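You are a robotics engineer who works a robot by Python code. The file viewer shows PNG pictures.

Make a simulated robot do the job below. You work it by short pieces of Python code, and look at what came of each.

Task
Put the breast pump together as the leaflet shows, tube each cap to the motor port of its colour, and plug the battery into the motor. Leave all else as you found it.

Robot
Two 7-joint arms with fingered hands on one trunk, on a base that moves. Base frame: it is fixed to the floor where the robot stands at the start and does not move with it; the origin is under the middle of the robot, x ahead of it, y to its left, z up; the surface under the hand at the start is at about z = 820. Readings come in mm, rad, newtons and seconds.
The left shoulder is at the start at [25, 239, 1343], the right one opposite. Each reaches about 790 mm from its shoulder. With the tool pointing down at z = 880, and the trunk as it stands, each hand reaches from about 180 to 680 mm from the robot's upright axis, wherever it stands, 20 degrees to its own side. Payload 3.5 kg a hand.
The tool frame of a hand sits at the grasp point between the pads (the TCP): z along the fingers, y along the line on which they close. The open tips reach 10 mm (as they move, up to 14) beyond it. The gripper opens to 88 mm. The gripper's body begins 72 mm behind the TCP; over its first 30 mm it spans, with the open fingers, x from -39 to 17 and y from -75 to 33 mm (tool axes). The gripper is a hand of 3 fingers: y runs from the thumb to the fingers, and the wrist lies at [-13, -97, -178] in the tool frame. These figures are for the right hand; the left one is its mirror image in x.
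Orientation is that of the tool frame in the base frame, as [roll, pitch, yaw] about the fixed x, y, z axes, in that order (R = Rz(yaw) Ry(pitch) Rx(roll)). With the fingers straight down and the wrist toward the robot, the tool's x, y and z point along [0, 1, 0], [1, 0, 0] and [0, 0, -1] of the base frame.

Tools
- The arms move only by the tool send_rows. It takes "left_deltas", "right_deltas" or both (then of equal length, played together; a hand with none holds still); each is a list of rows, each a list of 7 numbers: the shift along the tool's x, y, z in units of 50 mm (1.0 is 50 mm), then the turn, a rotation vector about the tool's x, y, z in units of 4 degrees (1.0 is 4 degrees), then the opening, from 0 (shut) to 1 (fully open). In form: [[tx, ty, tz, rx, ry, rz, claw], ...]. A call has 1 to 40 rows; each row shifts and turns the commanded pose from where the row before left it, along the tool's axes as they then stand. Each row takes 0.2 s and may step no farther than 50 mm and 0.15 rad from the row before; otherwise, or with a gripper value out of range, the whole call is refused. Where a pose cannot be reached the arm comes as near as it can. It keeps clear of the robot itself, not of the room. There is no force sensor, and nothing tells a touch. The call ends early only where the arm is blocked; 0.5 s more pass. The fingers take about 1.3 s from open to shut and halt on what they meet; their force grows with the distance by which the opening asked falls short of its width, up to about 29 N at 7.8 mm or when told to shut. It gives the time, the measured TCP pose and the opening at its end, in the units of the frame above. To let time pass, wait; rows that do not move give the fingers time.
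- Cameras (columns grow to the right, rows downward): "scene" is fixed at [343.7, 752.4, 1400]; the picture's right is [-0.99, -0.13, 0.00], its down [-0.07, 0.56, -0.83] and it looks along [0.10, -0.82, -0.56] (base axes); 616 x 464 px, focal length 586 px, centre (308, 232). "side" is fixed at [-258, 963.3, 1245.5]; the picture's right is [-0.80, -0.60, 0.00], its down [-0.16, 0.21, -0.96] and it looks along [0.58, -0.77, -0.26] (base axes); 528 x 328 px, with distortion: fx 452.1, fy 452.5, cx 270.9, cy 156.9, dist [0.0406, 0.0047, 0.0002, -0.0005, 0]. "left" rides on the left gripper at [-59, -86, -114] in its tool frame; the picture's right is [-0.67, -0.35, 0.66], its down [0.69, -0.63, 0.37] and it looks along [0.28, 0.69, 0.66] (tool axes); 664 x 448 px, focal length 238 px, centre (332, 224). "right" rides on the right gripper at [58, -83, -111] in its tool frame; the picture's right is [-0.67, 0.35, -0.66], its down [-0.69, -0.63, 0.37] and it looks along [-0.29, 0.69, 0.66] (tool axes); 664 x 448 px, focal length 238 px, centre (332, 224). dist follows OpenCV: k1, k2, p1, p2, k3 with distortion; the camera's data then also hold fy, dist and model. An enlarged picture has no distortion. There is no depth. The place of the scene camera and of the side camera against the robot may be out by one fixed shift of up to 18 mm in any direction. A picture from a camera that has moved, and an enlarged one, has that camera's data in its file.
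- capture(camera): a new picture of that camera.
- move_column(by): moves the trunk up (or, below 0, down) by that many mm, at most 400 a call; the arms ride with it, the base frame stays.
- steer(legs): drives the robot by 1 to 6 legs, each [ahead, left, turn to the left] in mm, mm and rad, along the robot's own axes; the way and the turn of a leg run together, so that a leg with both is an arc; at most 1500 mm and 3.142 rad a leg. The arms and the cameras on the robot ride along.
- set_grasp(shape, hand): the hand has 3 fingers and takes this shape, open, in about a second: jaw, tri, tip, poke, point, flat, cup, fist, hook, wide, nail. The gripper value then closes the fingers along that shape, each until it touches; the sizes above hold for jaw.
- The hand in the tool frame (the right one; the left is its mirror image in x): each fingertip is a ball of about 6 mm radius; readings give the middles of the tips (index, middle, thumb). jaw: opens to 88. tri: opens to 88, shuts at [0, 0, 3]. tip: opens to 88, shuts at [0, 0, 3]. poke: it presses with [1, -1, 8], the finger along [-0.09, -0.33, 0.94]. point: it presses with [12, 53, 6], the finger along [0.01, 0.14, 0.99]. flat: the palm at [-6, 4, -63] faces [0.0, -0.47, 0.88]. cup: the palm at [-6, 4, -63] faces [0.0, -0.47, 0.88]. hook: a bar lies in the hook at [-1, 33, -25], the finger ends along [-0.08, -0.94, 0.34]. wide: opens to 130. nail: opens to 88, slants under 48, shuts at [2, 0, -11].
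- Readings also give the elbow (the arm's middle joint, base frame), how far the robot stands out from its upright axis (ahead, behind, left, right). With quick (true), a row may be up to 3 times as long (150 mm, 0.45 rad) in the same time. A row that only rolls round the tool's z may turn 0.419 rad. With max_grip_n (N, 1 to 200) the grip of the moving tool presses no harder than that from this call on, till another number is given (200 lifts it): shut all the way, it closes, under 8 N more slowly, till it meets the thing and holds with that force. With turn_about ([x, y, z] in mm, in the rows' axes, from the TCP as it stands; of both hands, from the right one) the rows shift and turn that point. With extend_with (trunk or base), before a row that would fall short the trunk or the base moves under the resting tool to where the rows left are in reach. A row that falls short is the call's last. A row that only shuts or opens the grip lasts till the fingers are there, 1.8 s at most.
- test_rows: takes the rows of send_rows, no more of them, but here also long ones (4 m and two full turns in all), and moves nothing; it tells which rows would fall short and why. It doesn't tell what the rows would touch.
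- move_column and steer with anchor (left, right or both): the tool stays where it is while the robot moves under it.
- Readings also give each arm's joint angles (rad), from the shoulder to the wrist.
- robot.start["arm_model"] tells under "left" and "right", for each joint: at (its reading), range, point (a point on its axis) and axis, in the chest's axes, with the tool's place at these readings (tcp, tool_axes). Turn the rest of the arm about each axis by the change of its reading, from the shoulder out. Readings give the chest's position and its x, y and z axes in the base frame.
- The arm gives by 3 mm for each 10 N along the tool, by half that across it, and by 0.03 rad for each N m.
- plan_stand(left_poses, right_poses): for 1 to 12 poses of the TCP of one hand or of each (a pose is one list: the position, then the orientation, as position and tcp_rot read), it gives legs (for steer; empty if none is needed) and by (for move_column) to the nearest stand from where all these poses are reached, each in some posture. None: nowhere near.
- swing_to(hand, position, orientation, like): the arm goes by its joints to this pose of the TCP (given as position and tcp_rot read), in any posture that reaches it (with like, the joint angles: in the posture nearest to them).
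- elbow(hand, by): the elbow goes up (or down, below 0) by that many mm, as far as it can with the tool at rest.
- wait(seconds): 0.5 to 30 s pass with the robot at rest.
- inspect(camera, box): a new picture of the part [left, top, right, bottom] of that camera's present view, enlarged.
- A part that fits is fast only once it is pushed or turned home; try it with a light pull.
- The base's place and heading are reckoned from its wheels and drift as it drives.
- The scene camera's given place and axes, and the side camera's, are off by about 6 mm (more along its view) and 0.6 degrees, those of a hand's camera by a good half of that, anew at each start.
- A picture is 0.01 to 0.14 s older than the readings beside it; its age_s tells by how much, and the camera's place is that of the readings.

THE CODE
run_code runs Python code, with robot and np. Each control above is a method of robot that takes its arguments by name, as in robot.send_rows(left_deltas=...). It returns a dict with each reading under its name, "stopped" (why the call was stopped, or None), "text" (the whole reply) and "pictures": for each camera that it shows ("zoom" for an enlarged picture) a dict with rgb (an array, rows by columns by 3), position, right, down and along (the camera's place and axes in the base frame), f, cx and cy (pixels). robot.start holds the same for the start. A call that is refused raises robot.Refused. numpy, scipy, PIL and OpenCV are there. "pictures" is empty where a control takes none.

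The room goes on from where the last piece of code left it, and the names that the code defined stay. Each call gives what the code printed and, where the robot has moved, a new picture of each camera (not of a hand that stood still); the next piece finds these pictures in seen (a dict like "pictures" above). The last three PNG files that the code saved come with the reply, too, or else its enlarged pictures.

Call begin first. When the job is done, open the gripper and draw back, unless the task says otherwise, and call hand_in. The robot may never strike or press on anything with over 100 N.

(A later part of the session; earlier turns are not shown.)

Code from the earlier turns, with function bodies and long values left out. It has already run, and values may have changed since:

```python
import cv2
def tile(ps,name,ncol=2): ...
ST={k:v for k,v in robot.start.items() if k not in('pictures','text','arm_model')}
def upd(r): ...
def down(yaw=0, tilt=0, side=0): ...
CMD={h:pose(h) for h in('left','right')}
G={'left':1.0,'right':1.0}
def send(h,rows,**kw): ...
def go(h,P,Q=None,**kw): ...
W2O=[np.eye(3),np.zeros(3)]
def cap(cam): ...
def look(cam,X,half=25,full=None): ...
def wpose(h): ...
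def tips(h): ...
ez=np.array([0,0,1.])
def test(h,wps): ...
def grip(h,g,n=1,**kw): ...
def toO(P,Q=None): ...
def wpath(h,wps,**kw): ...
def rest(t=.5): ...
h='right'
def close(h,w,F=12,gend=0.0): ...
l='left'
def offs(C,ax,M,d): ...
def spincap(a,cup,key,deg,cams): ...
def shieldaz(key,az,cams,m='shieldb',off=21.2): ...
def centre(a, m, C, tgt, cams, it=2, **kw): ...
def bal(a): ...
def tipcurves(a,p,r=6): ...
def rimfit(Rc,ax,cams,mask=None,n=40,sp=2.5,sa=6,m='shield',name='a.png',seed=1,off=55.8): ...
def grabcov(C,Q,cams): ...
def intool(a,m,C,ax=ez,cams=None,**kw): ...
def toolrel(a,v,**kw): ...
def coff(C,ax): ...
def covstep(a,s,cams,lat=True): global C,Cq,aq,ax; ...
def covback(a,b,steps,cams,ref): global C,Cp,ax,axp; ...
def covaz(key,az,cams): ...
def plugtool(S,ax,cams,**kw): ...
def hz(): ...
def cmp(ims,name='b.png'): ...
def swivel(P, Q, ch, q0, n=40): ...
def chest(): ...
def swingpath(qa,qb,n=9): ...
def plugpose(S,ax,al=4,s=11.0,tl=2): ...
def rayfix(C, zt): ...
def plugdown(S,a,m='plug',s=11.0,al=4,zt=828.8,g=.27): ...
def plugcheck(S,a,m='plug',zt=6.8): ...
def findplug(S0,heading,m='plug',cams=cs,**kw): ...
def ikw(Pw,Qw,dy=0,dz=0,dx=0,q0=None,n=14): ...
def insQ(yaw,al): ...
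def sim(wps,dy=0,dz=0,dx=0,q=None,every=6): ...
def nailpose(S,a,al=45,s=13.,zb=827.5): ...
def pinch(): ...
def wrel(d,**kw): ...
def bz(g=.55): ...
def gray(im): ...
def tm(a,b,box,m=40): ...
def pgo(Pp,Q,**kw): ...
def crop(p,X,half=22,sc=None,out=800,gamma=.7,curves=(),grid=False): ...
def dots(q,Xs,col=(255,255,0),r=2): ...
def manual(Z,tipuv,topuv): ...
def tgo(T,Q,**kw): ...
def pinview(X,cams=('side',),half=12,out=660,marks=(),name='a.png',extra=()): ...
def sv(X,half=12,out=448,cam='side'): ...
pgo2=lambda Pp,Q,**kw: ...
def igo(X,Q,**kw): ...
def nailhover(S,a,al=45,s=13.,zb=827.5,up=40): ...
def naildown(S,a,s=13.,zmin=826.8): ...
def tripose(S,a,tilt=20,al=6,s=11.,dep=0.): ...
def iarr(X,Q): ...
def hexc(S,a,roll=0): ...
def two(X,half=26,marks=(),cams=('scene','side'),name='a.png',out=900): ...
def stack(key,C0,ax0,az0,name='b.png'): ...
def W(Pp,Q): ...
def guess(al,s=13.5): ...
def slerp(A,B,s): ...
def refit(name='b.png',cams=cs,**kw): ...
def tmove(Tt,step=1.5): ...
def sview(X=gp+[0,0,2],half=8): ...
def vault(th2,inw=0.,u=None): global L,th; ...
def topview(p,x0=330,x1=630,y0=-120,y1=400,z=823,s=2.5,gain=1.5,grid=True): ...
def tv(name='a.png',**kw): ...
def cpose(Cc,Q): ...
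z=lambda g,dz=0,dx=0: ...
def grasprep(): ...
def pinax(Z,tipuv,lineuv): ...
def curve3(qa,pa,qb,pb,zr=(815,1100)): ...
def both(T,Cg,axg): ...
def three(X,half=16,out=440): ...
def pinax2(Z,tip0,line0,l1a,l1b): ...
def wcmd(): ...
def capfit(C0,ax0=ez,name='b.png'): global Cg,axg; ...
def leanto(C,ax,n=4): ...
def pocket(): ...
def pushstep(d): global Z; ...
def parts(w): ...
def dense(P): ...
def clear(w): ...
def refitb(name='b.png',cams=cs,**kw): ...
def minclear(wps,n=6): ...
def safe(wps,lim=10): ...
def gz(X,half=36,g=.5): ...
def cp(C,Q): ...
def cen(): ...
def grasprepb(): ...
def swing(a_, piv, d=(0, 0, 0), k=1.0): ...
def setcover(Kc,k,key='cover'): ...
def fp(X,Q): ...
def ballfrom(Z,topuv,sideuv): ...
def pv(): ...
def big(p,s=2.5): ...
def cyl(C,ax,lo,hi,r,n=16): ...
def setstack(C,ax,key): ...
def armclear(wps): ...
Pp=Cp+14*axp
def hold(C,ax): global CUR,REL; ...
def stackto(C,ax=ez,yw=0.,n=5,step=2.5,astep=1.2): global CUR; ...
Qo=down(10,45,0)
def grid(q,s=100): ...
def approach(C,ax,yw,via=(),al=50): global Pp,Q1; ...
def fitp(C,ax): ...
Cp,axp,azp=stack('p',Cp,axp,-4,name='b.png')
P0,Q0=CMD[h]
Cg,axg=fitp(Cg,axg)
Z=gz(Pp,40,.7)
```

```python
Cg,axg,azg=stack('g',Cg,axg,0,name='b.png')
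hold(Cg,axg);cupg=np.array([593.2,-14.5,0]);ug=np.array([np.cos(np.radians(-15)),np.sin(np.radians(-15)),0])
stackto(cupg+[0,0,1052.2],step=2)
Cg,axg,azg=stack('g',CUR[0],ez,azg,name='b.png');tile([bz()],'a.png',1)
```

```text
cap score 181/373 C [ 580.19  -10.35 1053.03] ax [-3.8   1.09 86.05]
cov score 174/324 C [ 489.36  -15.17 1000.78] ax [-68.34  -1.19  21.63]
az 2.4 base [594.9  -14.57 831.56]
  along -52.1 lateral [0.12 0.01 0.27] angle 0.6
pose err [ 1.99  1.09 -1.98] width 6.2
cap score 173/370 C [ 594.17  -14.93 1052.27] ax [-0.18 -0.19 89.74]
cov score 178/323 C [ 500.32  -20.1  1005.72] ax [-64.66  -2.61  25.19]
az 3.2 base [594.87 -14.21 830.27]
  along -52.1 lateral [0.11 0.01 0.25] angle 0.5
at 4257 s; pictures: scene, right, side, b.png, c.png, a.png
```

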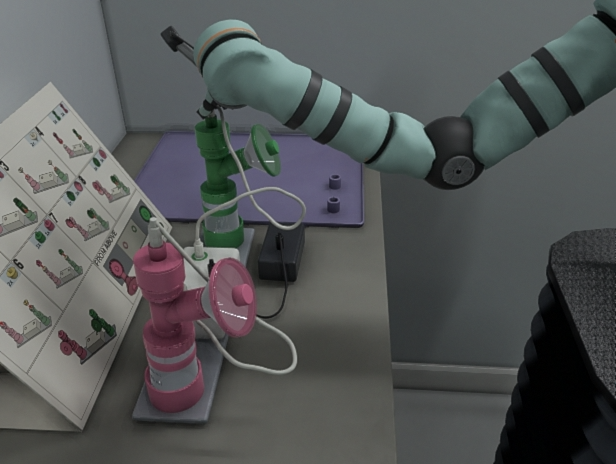

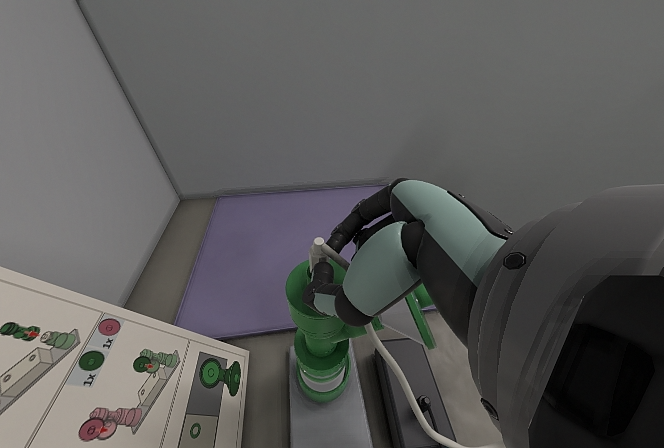

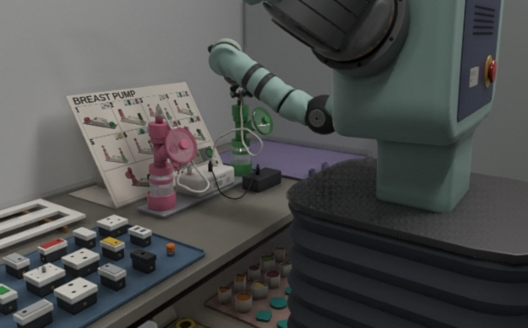

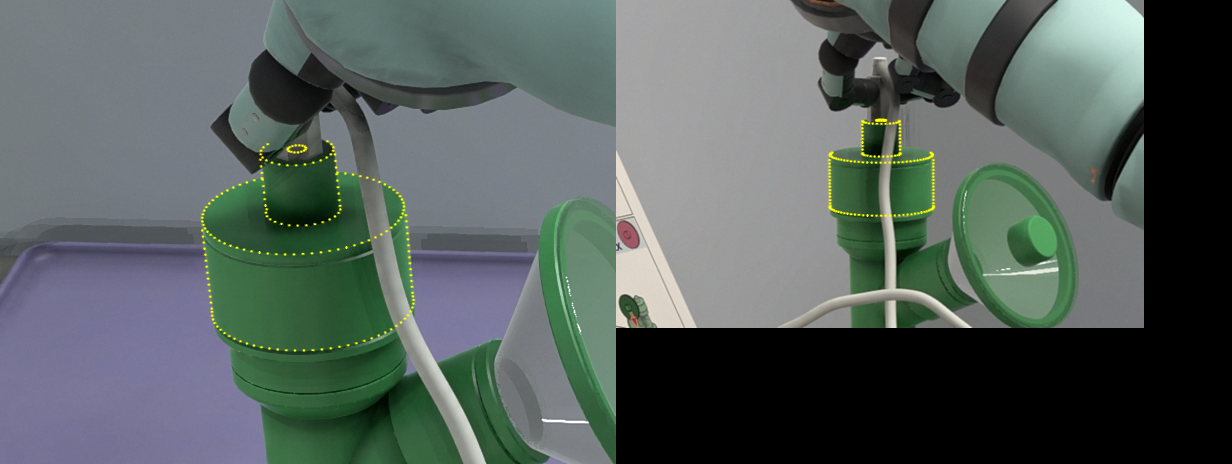

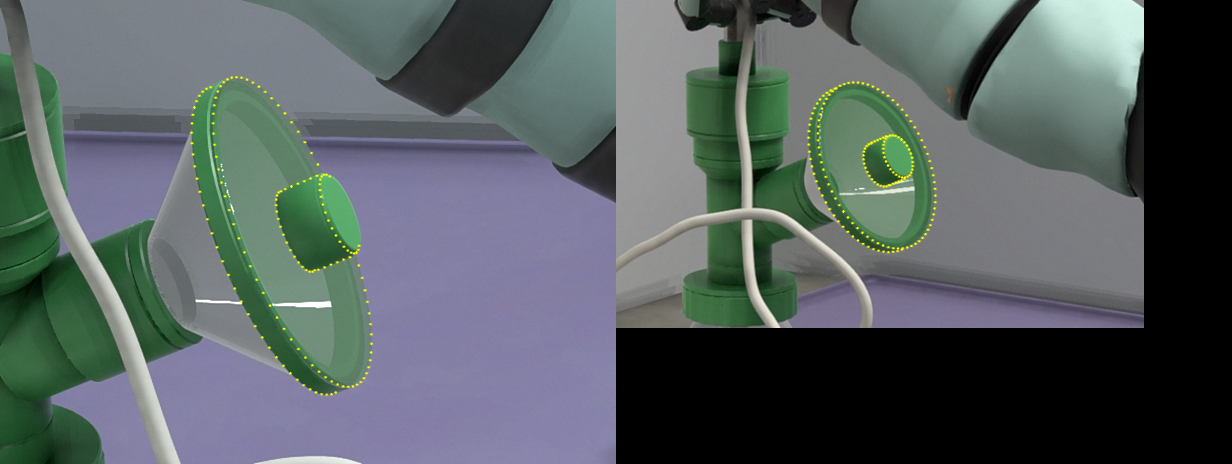

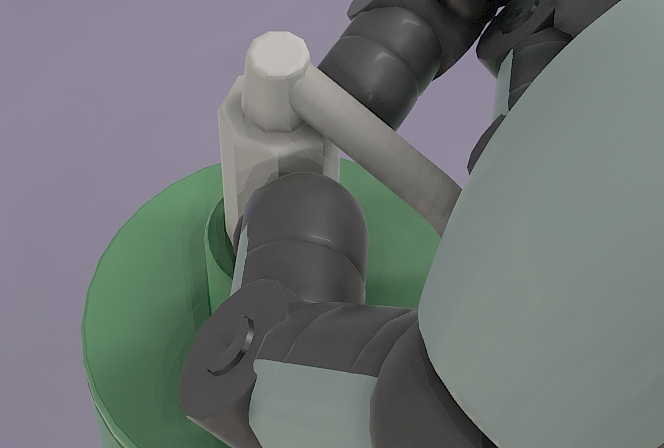

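```python
grip(h,.08,n=2,max_grip_n=8);rest()
Cg,axg=fitp(Cg,axg);hold(Cg,axg)
stackto(cupg+17*ug+[0,0,1053.],ez+.085*ug,step=2);Cg,axg=fitp(*CUR[:2]);zz=bz()
print(pinch());tile([zz],'a.png',1)
```

```text
right width 7.6 [[3.1, 10.3, -10.6], [-7.1, -1.6, -49.0], [1.8, -12.3, -11.1]]
cap score 169/370 C [ 594.12  -14.97 1052.19] ax [-0.41 -0.29 89.5 ]
   base [595.71 -13.85 830.2 ] lean 0.5
pose err [-2.54 -1.78 -0.15] width 6.7
cap score 160/338 C [ 609.36  -20.13 1053.13] ax [ 4.87 -1.97 84.74]
   base [590.52 -12.48 832.06] lean 5.3
[ 603.45  -17.57 1069.11]
at 4261 s; pictures: scene, right, side, b.png, a.png
```

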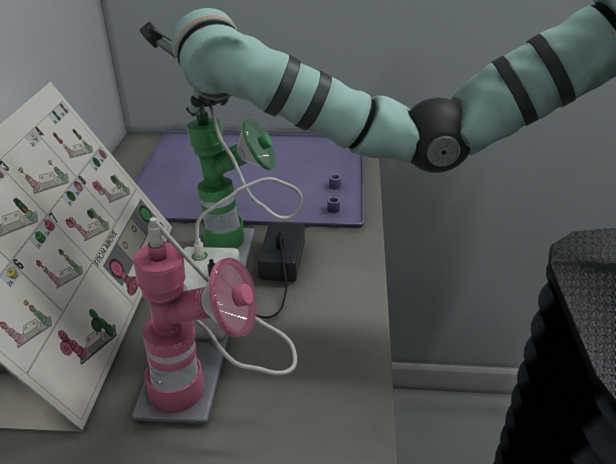

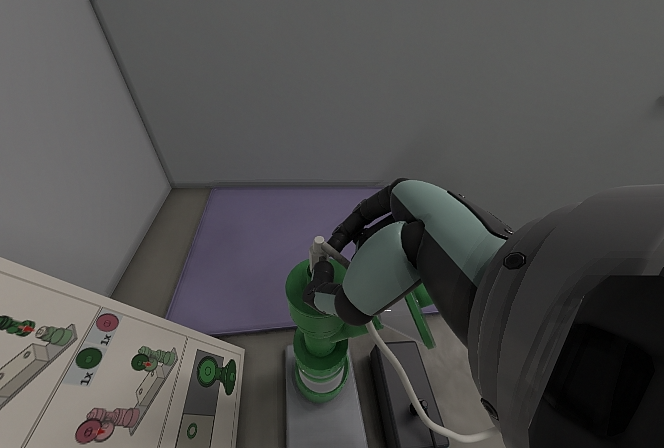

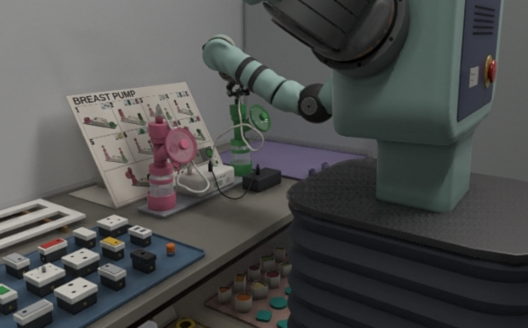

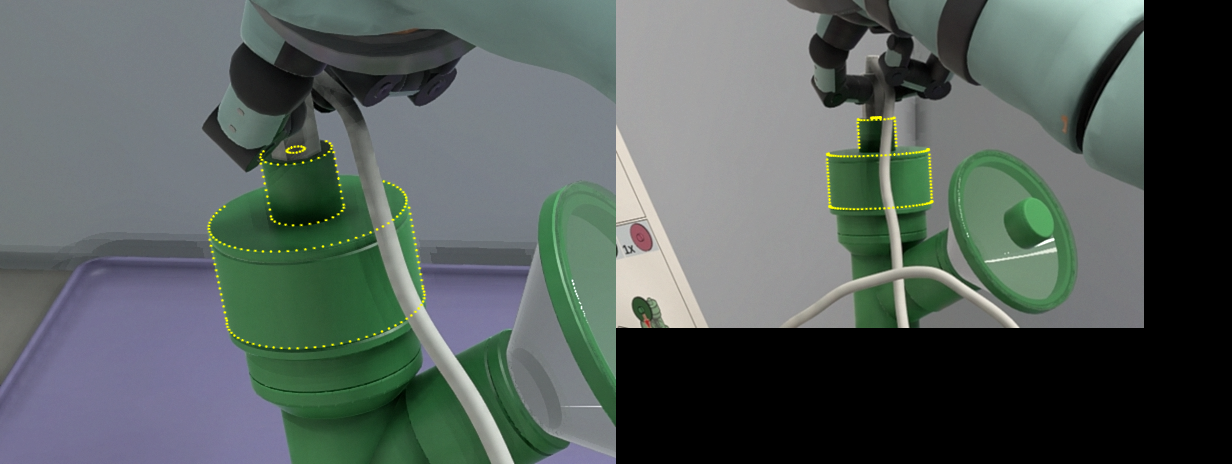

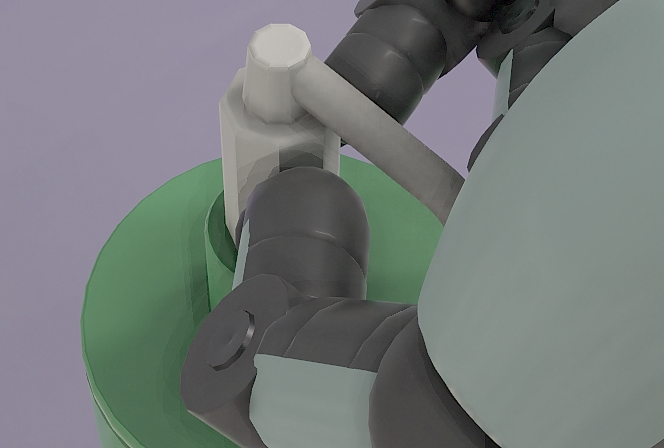

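```python
stackto(cupg+19.5*ug+[0,0,1052.6],ez+.095*ug,step=1.2,n=2);Cg,axg=fitp(*CUR[:2])
stackto(cupg+8*ug+[0,0,1051.2],ez+.05*ug,step=1.2);Cg,axg=fitp(CUR[0]+[0,0,1.5],CUR[1])
stackto(cupg-1*ug+[0,0,1050.2],ez,step=1.2);Cg,axg=fitp(CUR[0]+[0,0,2],CUR[1]);tile([bz()],'a.png',1)
```

```text
pose err [-1.61 -1.52 -0.15] width 6.9
cap score 161/337 C [ 612.37  -20.76 1053.04] ax [ 5.89 -2.37 83.65]
   base [589.57 -11.58 832.4 ] lean 6.4
pose err [-0.94 -1.16  0.46] width 7.2
cap score 151/351 C [ 601.87  -18.26 1052.75] ax [ 2.19 -1.39 87.4 ]
   base [593.38 -12.89 830.98] lean 2.6
pose err [ 0.34 -1.26 -0.71] width 6.2
cap score 168/361 C [ 594.92  -16.33 1052.35] ax [ 0.66 -0.82 88.94]
   base [592.34 -13.14 830.39] lean 1.1
at 4268 s; pictures: scene, right, side, b.png, a.png
```

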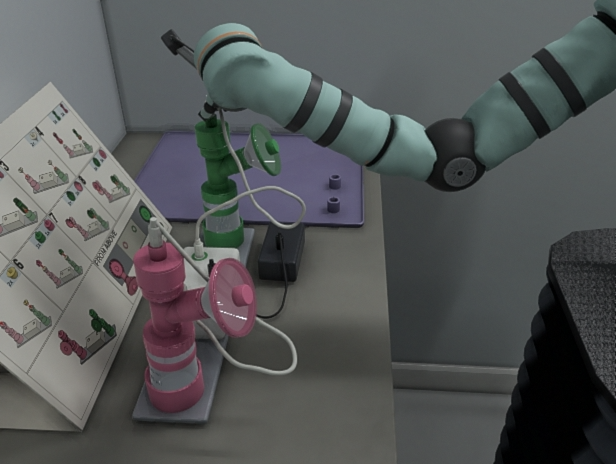

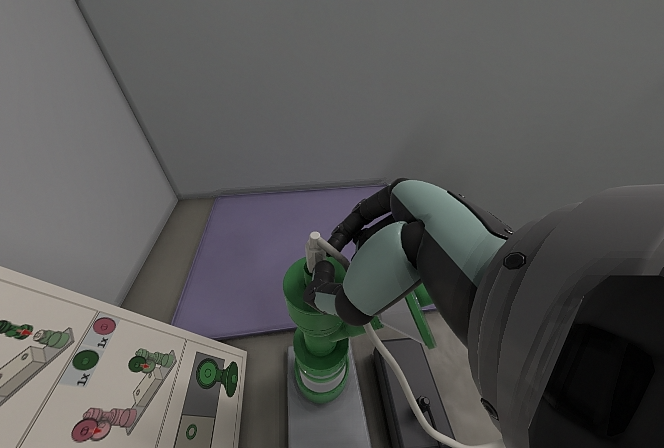

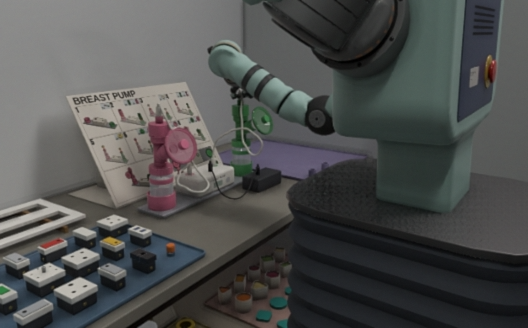

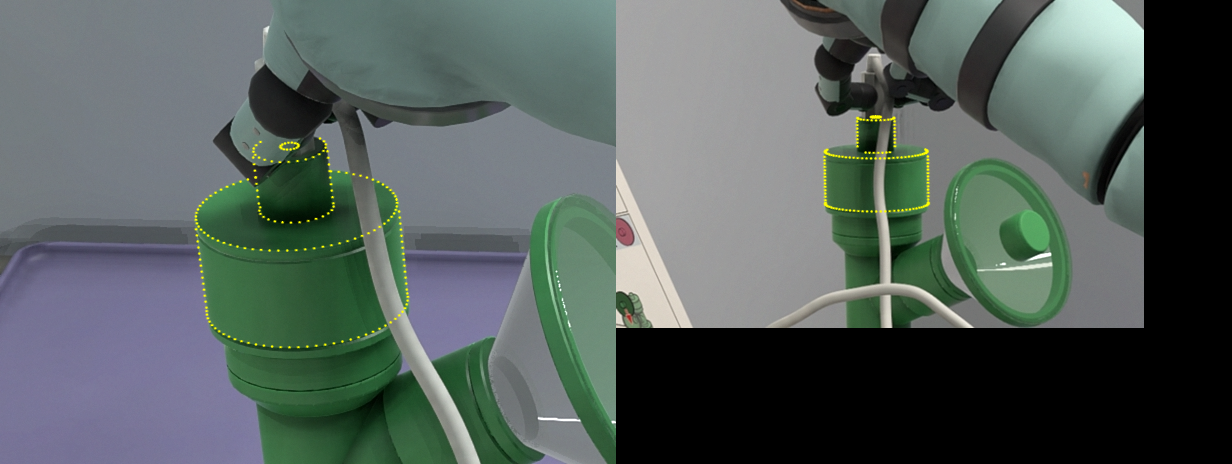

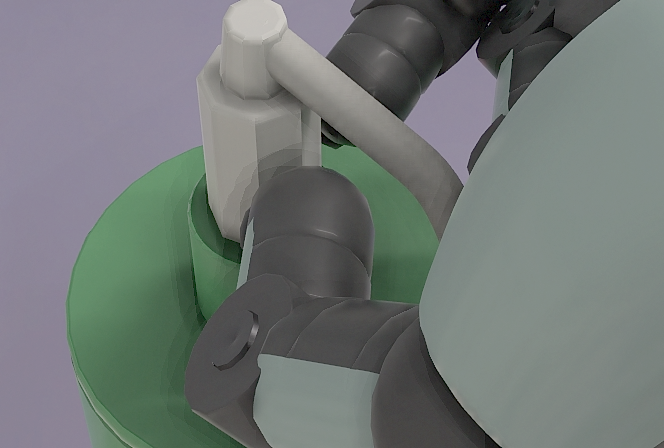

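```python
fr=[]
for d in (3,5.5):
    stackto(cupg-d*ug+[0,0,1050.6],ez,step=1,n=2);Cg,axg=fitp(Cg,axg);fr.append(bz())
tile(fr,'a.png',2)
```

```text
pose err [-1.02 -0.58 -0.51] width 7.4
cap score 162/370 C [ 591.83  -14.57 1052.19] ax [-0.22 -0.51 89.45]
   base [592.67 -12.59 830.2 ] lean 0.6
pose err [-1.91 -1.72 -1.41] width 6.6
cap score 163/370 C [ 590.17  -14.61 1052.27] ax [-0.76 -0.48 89.1 ]
   base [593.12 -12.73 830.29] lean 0.9
at 4271 s; pictures: scene, right, side, b.png, a.png
```

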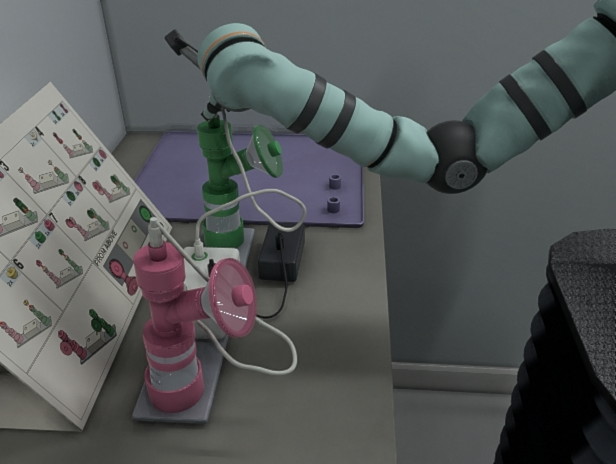

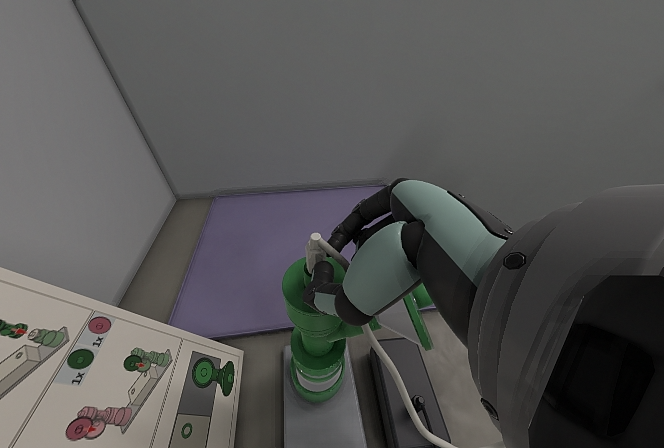

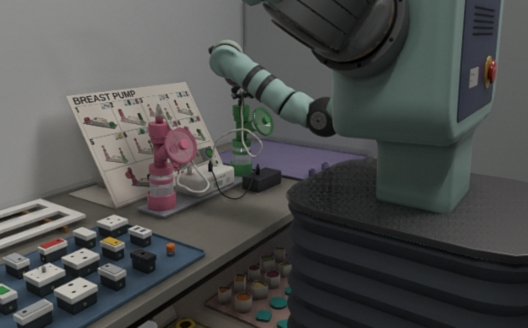

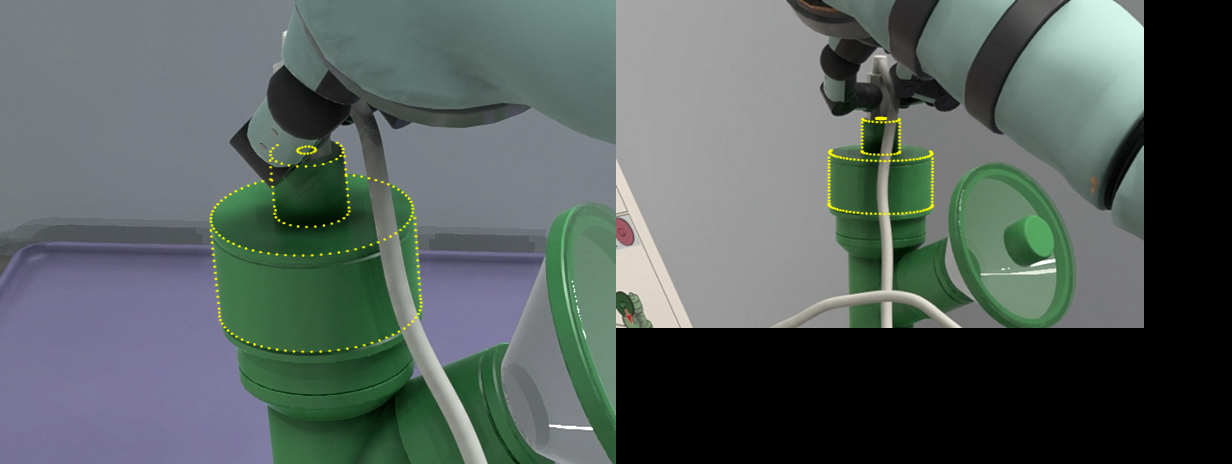

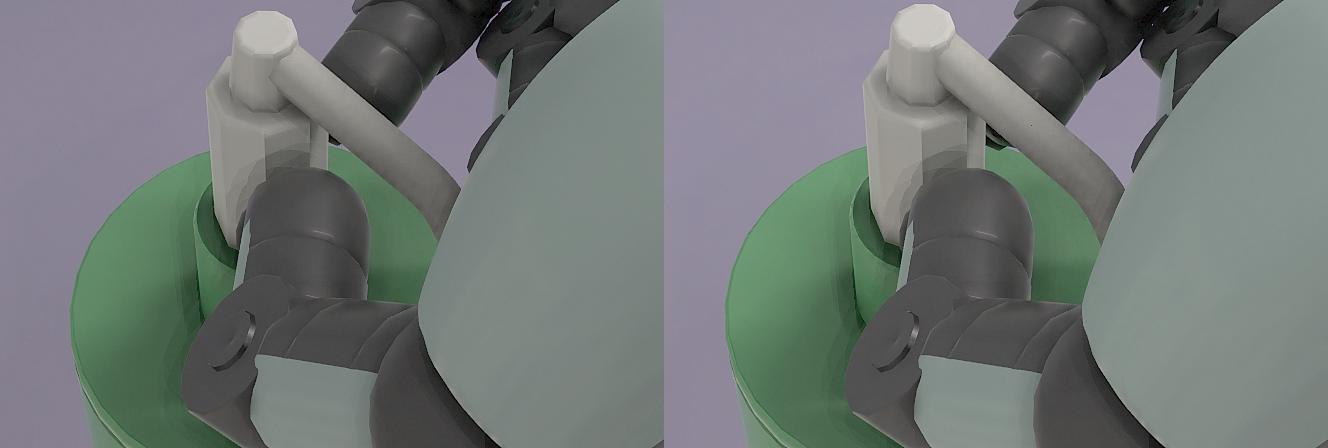

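```python
fr=[]
stackto(cupg-8*ug+[0,0,1051.6],ez,step=1,n=2);Cg,axg=fitp(Cg,axg);fr.append(bz())
for g_ in (.13,.18,.23,.28): send(h,[[0,0,0,0,0,0,g_]],max_grip_n=8);G[h]=g_
rest();Cg,axg=fitp(Cg,axg);fr.append(bz())
tile(fr,'a.png',2)
```

```text
pose err [-0.99 -0.17 -0.81] width 7.0
cap score 174/370 C [ 588.98  -13.91 1052.43] ax [-0.91 -0.19 89.07]
   base [592.51 -13.16 830.46] lean 0.9
cap score 162/370 C [ 588.97  -13.07 1052.36] ax [-1.04 -0.17 88.95]
   base [592.98 -12.43 830.39] lean 1.0
at 4276 s; pictures: scene, right, side, b.png, a.png
```

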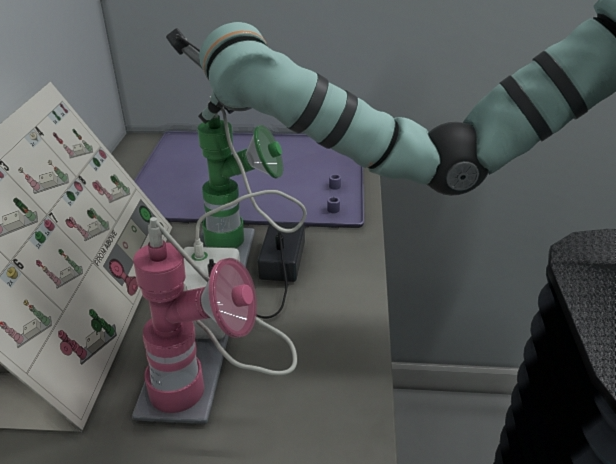

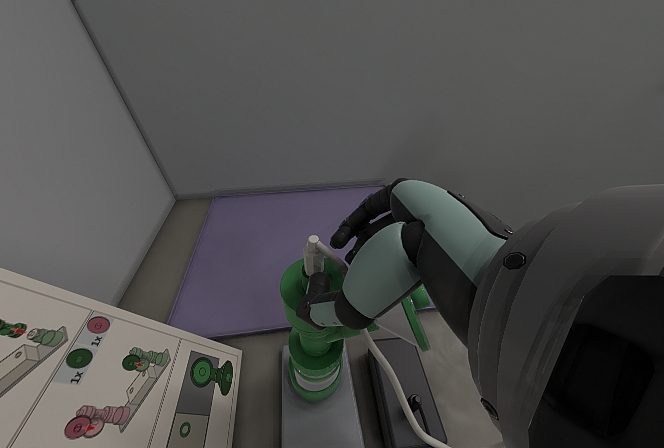

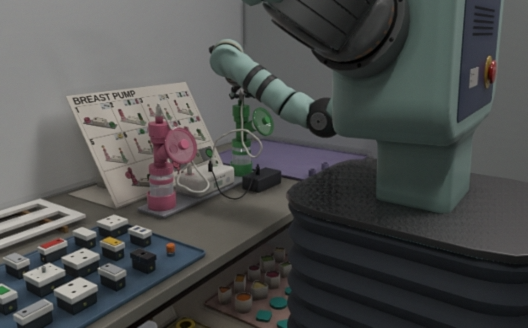

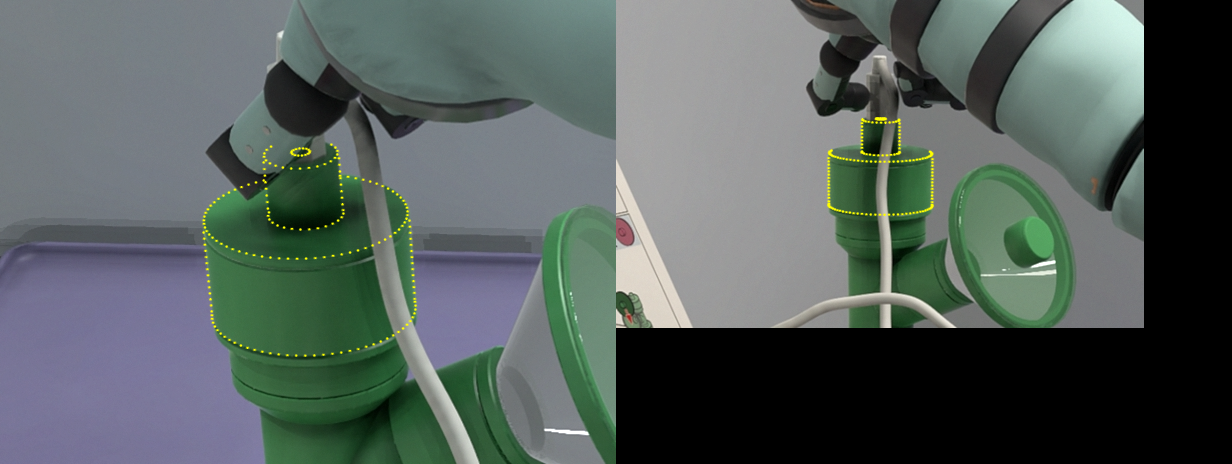

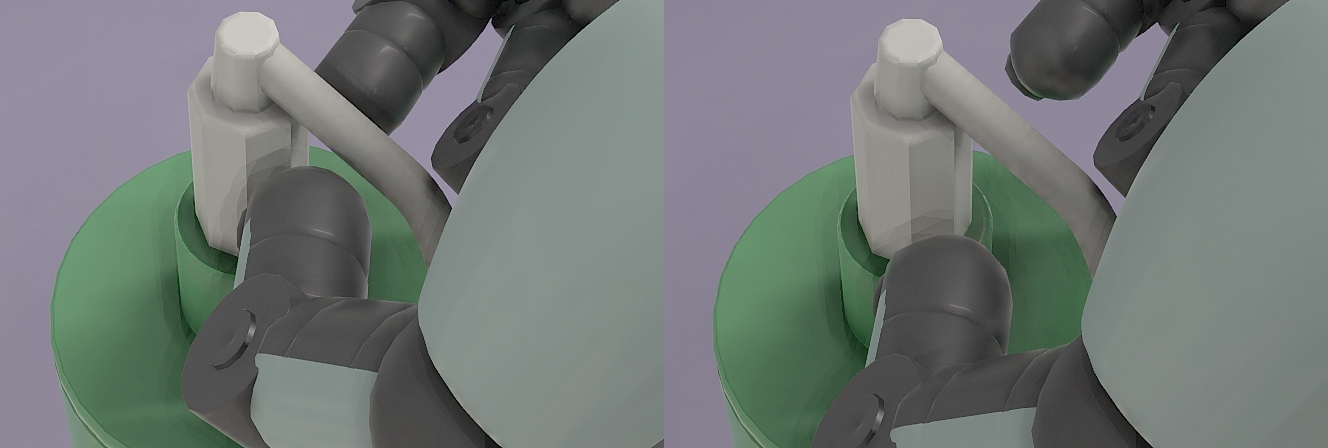

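```python
P0,Q0=CMD[h]
go(h,P0-12*Q0[:,2],Q0,step=1,quiet=True);go(h,P0-45*Q0[:,2],Q0,step=4,quiet=True);go(h,P0-110*Q0[:,2],Q0,step=10,quiet=True);rest()
Cg,axg=fitp(Cg,axg)
rest(30)
Cg,axg,azg=stack('g',Cg,axg,3,name='a.png')
Cp,axp,azp=stack('p',Cp,axp,azp,name='b.png')
```

```text
cap score 181/370 C [ 588.84  -12.92 1052.43] ax [-1.19  0.16 88.8 ]
   base [593.45 -13.53 830.48] lean 1.2
cap score 178/370 C [ 588.85  -12.96 1052.41] ax [-1.21  0.11 88.78]
cov score 176/324 C [ 495.64  -16.47 1004.93] ax [-65.37  -1.48  24.58]
az 2.1 base [593.55 -13.38 830.46]
  along -52.5 lateral [0.37 0.01 0.8 ] angle 0.9
cap score 197/380 C [ 562.29  305.11 1052.9 ] ax [-2.64  0.18 87.36]
cov score 161/338 C [ 470.76  313.71 1002.74] ax [-66.65   5.    22.75]
az -5.3 base [572.51 304.42 831.14]
  along -52.3 lateral [ 0.26 -0.02  0.55] angle 0.4
at 4313 s; pictures: scene, right, side, a.png, b.png, c.png
```

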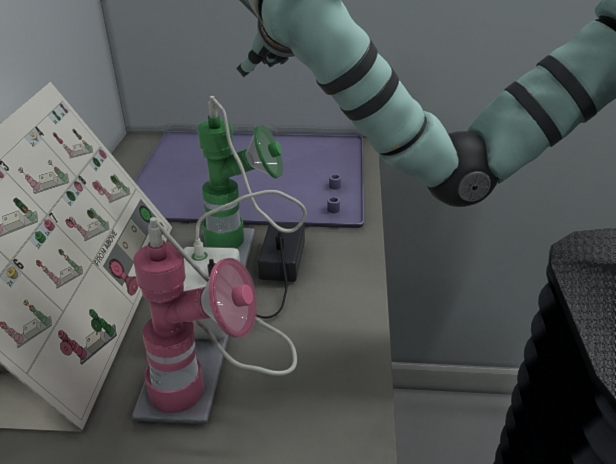

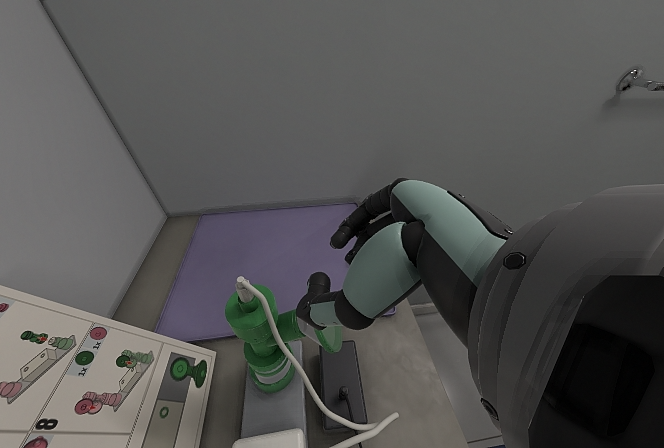

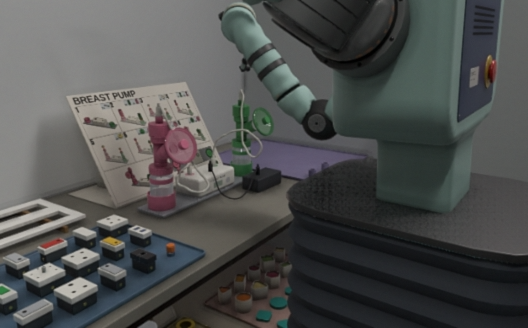

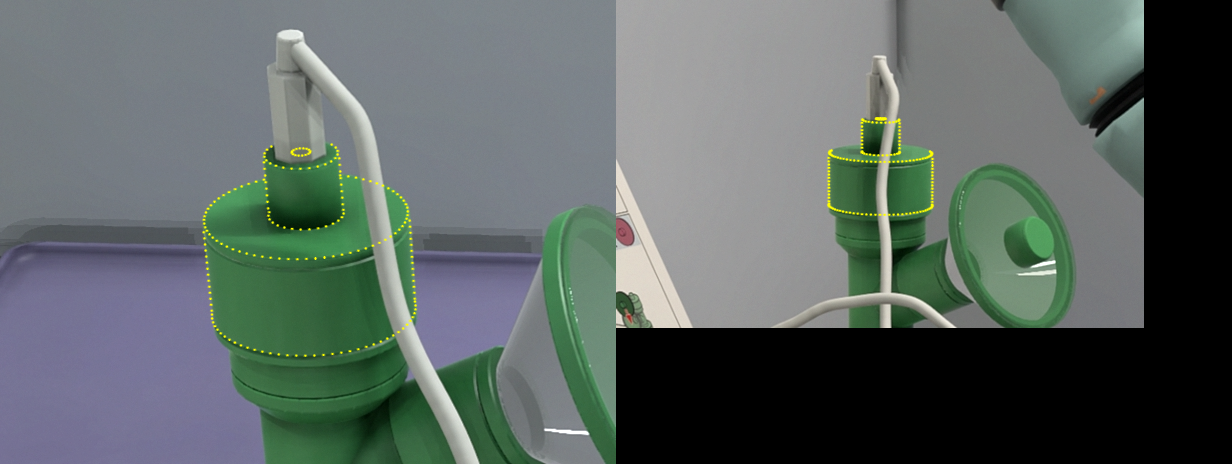

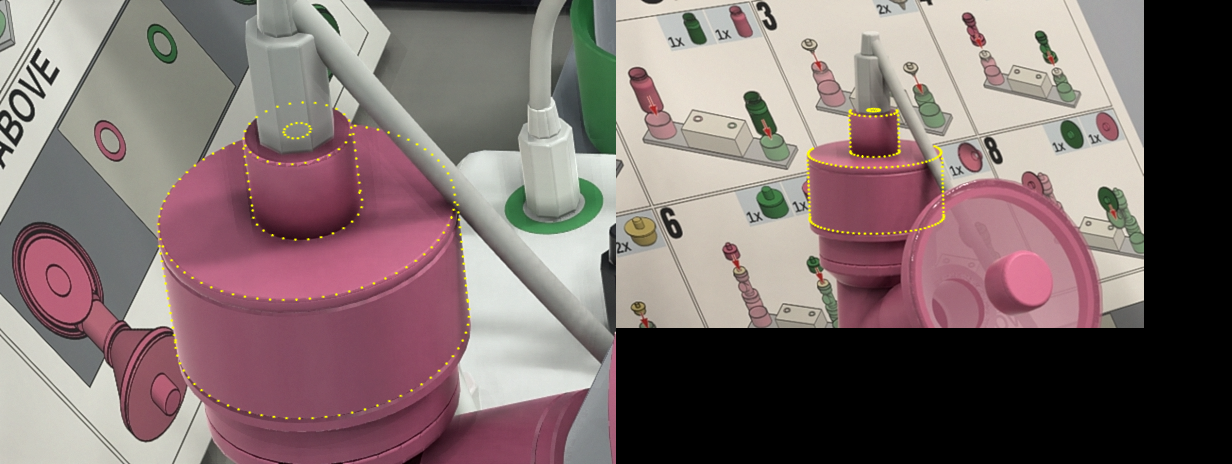

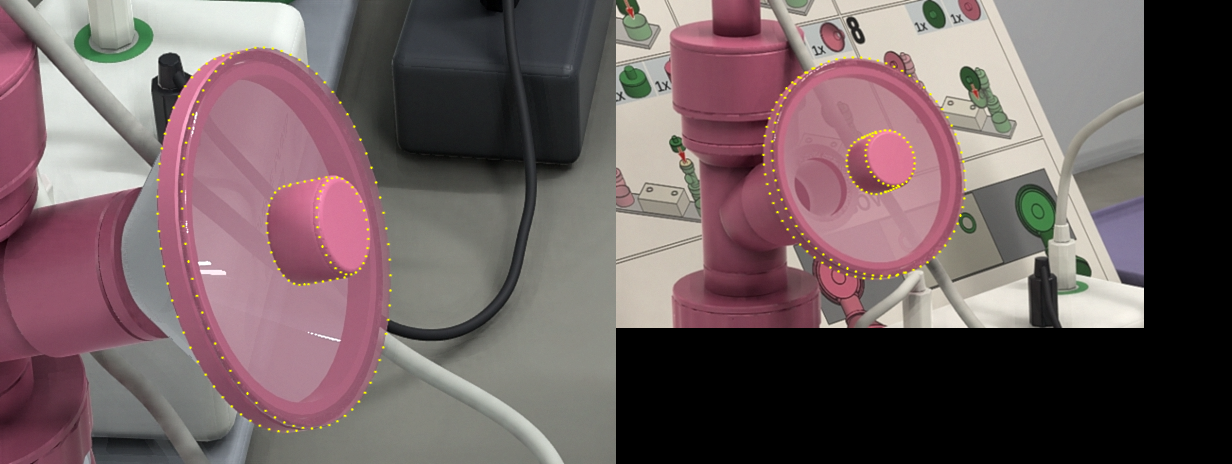

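```python
setstack(Cg,axg,'gst');p,R_=wpose(h)
w_=[(np.array([450,90,1150.]),slerp(R_,Qo,.5)),(np.array([385,160,1090.]),Qo)]
if safe(w_,25): wpath(h,w_,step=12,astep=3.5,quiet=True)
upd(robot.set_grasp(shape='jaw',hand=h));G[h]=1.0;rest()
pl={'gport':np.array([597.6,98,881.3]),'pport':np.array([591,194,881.3]),'mport':np.array([564.5,144,881.3]),'batt':np.array([489.8,35.7,860.2]),'gcap':Cg,'pcap':Cp}
ims=[]
for cam in ('scene','side','right'):
    for k,X in pl.items():
        q=look(cam,X+[0,0,13],26)
        if q is None: ims.append(np.zeros((330,330,3),np.uint8));continue
        q=crop(q,X+[0,0,13],26,out=330,gamma=.7 if k[0] in 'gp' else .5);a_={'gcap':axg,'pcap':axp}.get(k,ez)
        im=dots(q,[[X+s*a_ for s in (0,10,20,30)]],r=2);cv2.putText(im,k,(4,16),0,.6,(255,255,0),1);ims.append(im)
tile(ims,'a.png',6)
```

```text
(106, 'green', 'idx', array([ 504.,   32., 1140.])) right hand would fall short: row 14, 15, 16 (row 14: joint 4 at its end (1 is at the shoulder); short by 4.0 mm and 0.035 rad; the last pose is in reach with the trunk moved by 50.0 mm; with extend_wi
at 4318 s; pictures: scene, right, side, a.png
```

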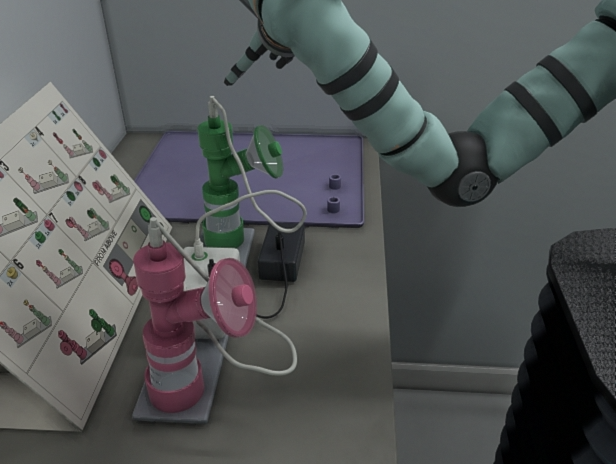

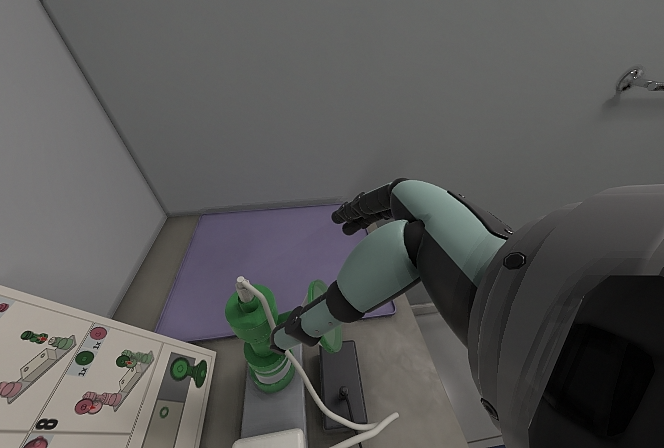

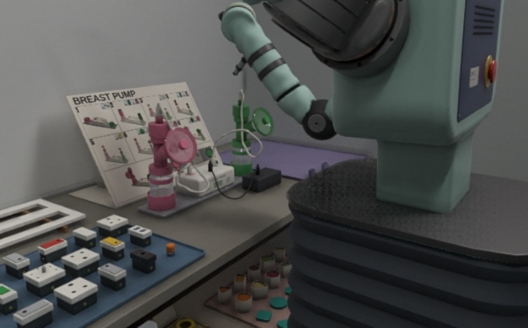

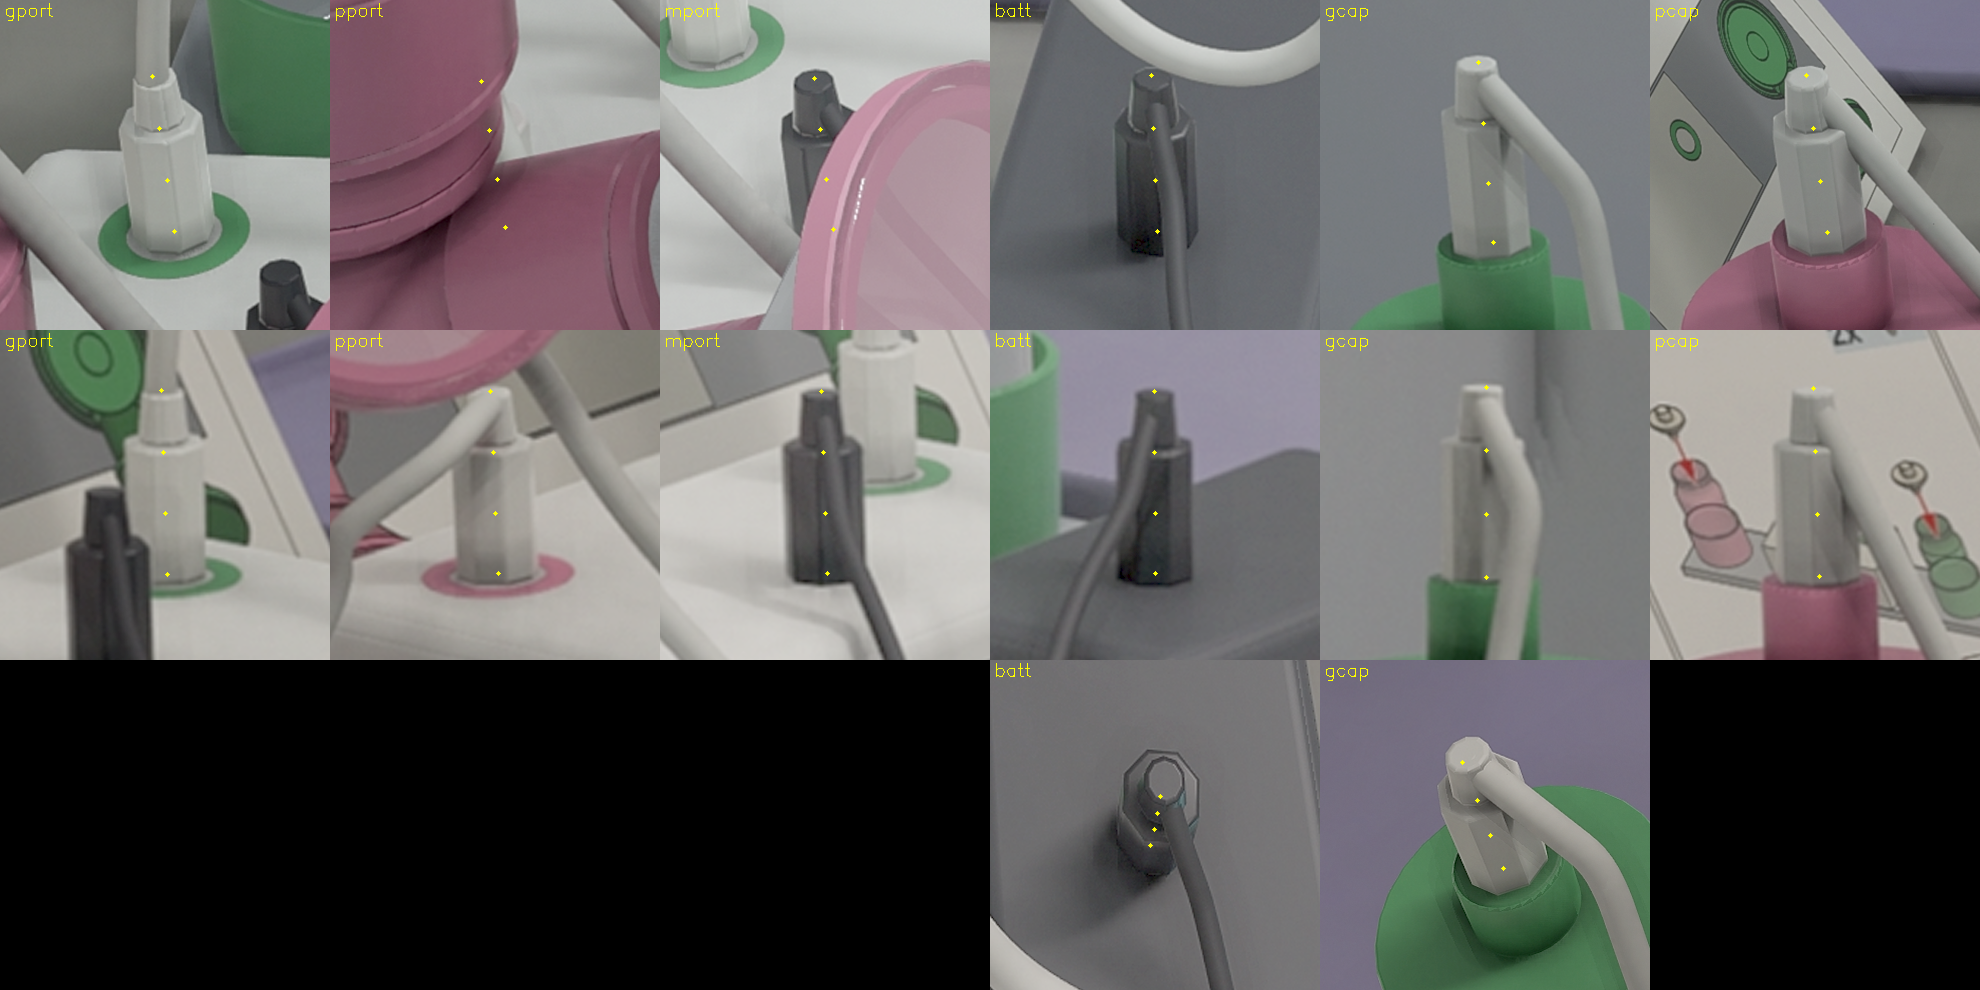

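```python
p,R_=wpose(h);print(p,ST['right_elbow'])
cands={'A':[(np.array([470,-10,1175.]),slerp(R_,down(-20,25,10),.5)),(np.array([420,-80,1200.]),down(-20,25,10))],
'B':[(np.array([470,-10,1175.]),slerp(R_,down(-40,10,20),.5)),(np.array([420,-100,1200.]),down(-40,10,20))],
'C':[(np.array([470,-10,1175.]),slerp(R_,down(-30,40,10),.5)),(np.array([400,-150,1200.]),down(-30,40,10))]}
for k,w_ in cands.items(): print(k,minclear(w_),test(h,[toO(*x) for x in w_])[:150],armclear(w_))
```

```text
[ 515.23   19.86 1138.6 ] [244.2, 108.8, 1056.3]
A (107, 'green', 'idx', array([ 508.,   15., 1145.])) every row is in reach [(array([ 217.,  -19., 1033.]), {'cover': 205, 'pcover': 301, 'gst': 276, 'pst': 327}), (array([ 136., -165., 1073.]), {'cover': 306, 'pcover': 461, 'gst': 359, 'pst': 485})]
B (107, 'green', 'idx', array([ 508.,   15., 1145.])) every row is in reach [(array([ 233.,   42., 1037.]), {'cover': 200, 'pcover': 278, 'gst': 271, 'pst': 321}), (array([ 286.,   80., 1102.]), {'cover': 182, 'pcover': 243, 'gst': 256, 'pst': 296})]
C (107, 'green', 'idx', array([ 508.,   15., 1145.])) every row is in reach [(array([ 214.,  -30., 1034.]), {'cover': 204, 'pcover': 280, 'gst': 272, 'pst': 298}), (array([  -4., -239., 1158.]), {'cover': 326, 'pcover': 476, 'gst': 373, 'pst': 510})]
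at 4320 s; pictures: scene, side
```

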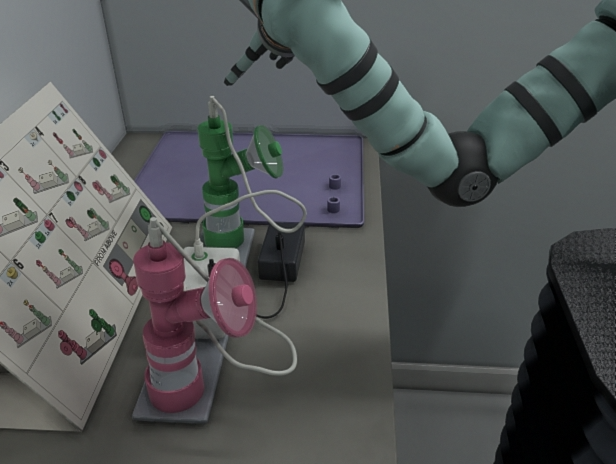

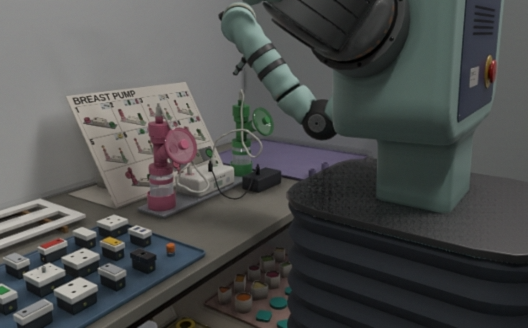

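```python
wpath(h,cands['A'],step=12,astep=3.5,quiet=True);rest();print(wpose(h)[0],ST['right_width'],ST['left_width'],wpose(l)[0])
rest(20)
Cg,axg,azg=stack('g',Cg,axg,azg,name='b.png')
Cp,axp,azp=stack('p',Cp,axp,azp,name='b.png')
s0=robot.start['pictures']
tile([s0['scene'],cap('scene'),s0['side'],cap('side')],'a.png',2)
tile(gz(np.array([540,150,950.]),215,.75),'b.png',2)
```

```text
[ 418.49  -77.2  1200.1 ] 80.6 66.2 [ 640.11  441.51 1430.3 ]
cap score 172/370 C [ 589.17  -13.03 1052.46] ax [-0.71  0.26 89.24]
cov score 179/324 C [ 495.63  -16.32 1004.95] ax [-65.33  -1.5   24.61]
az 1.9 base [591.92 -14.03 830.48]
  along -52.1 lateral [0.06 0.   0.13] angle 0.3
cap score 189/381 C [ 562.22  305.11 1052.93] ax [-2.72  0.22 87.27]
cov score 164/338 C [ 470.76  313.74 1002.84] ax [-66.6    4.97  22.8 ]
az -5.4 base [572.76 304.25 831.18]
  along -52.3 lateral [ 0.34 -0.03  0.73] angle 0.5
at 4359 s; pictures: scene, right, side, c.png, a.png, b.png
```

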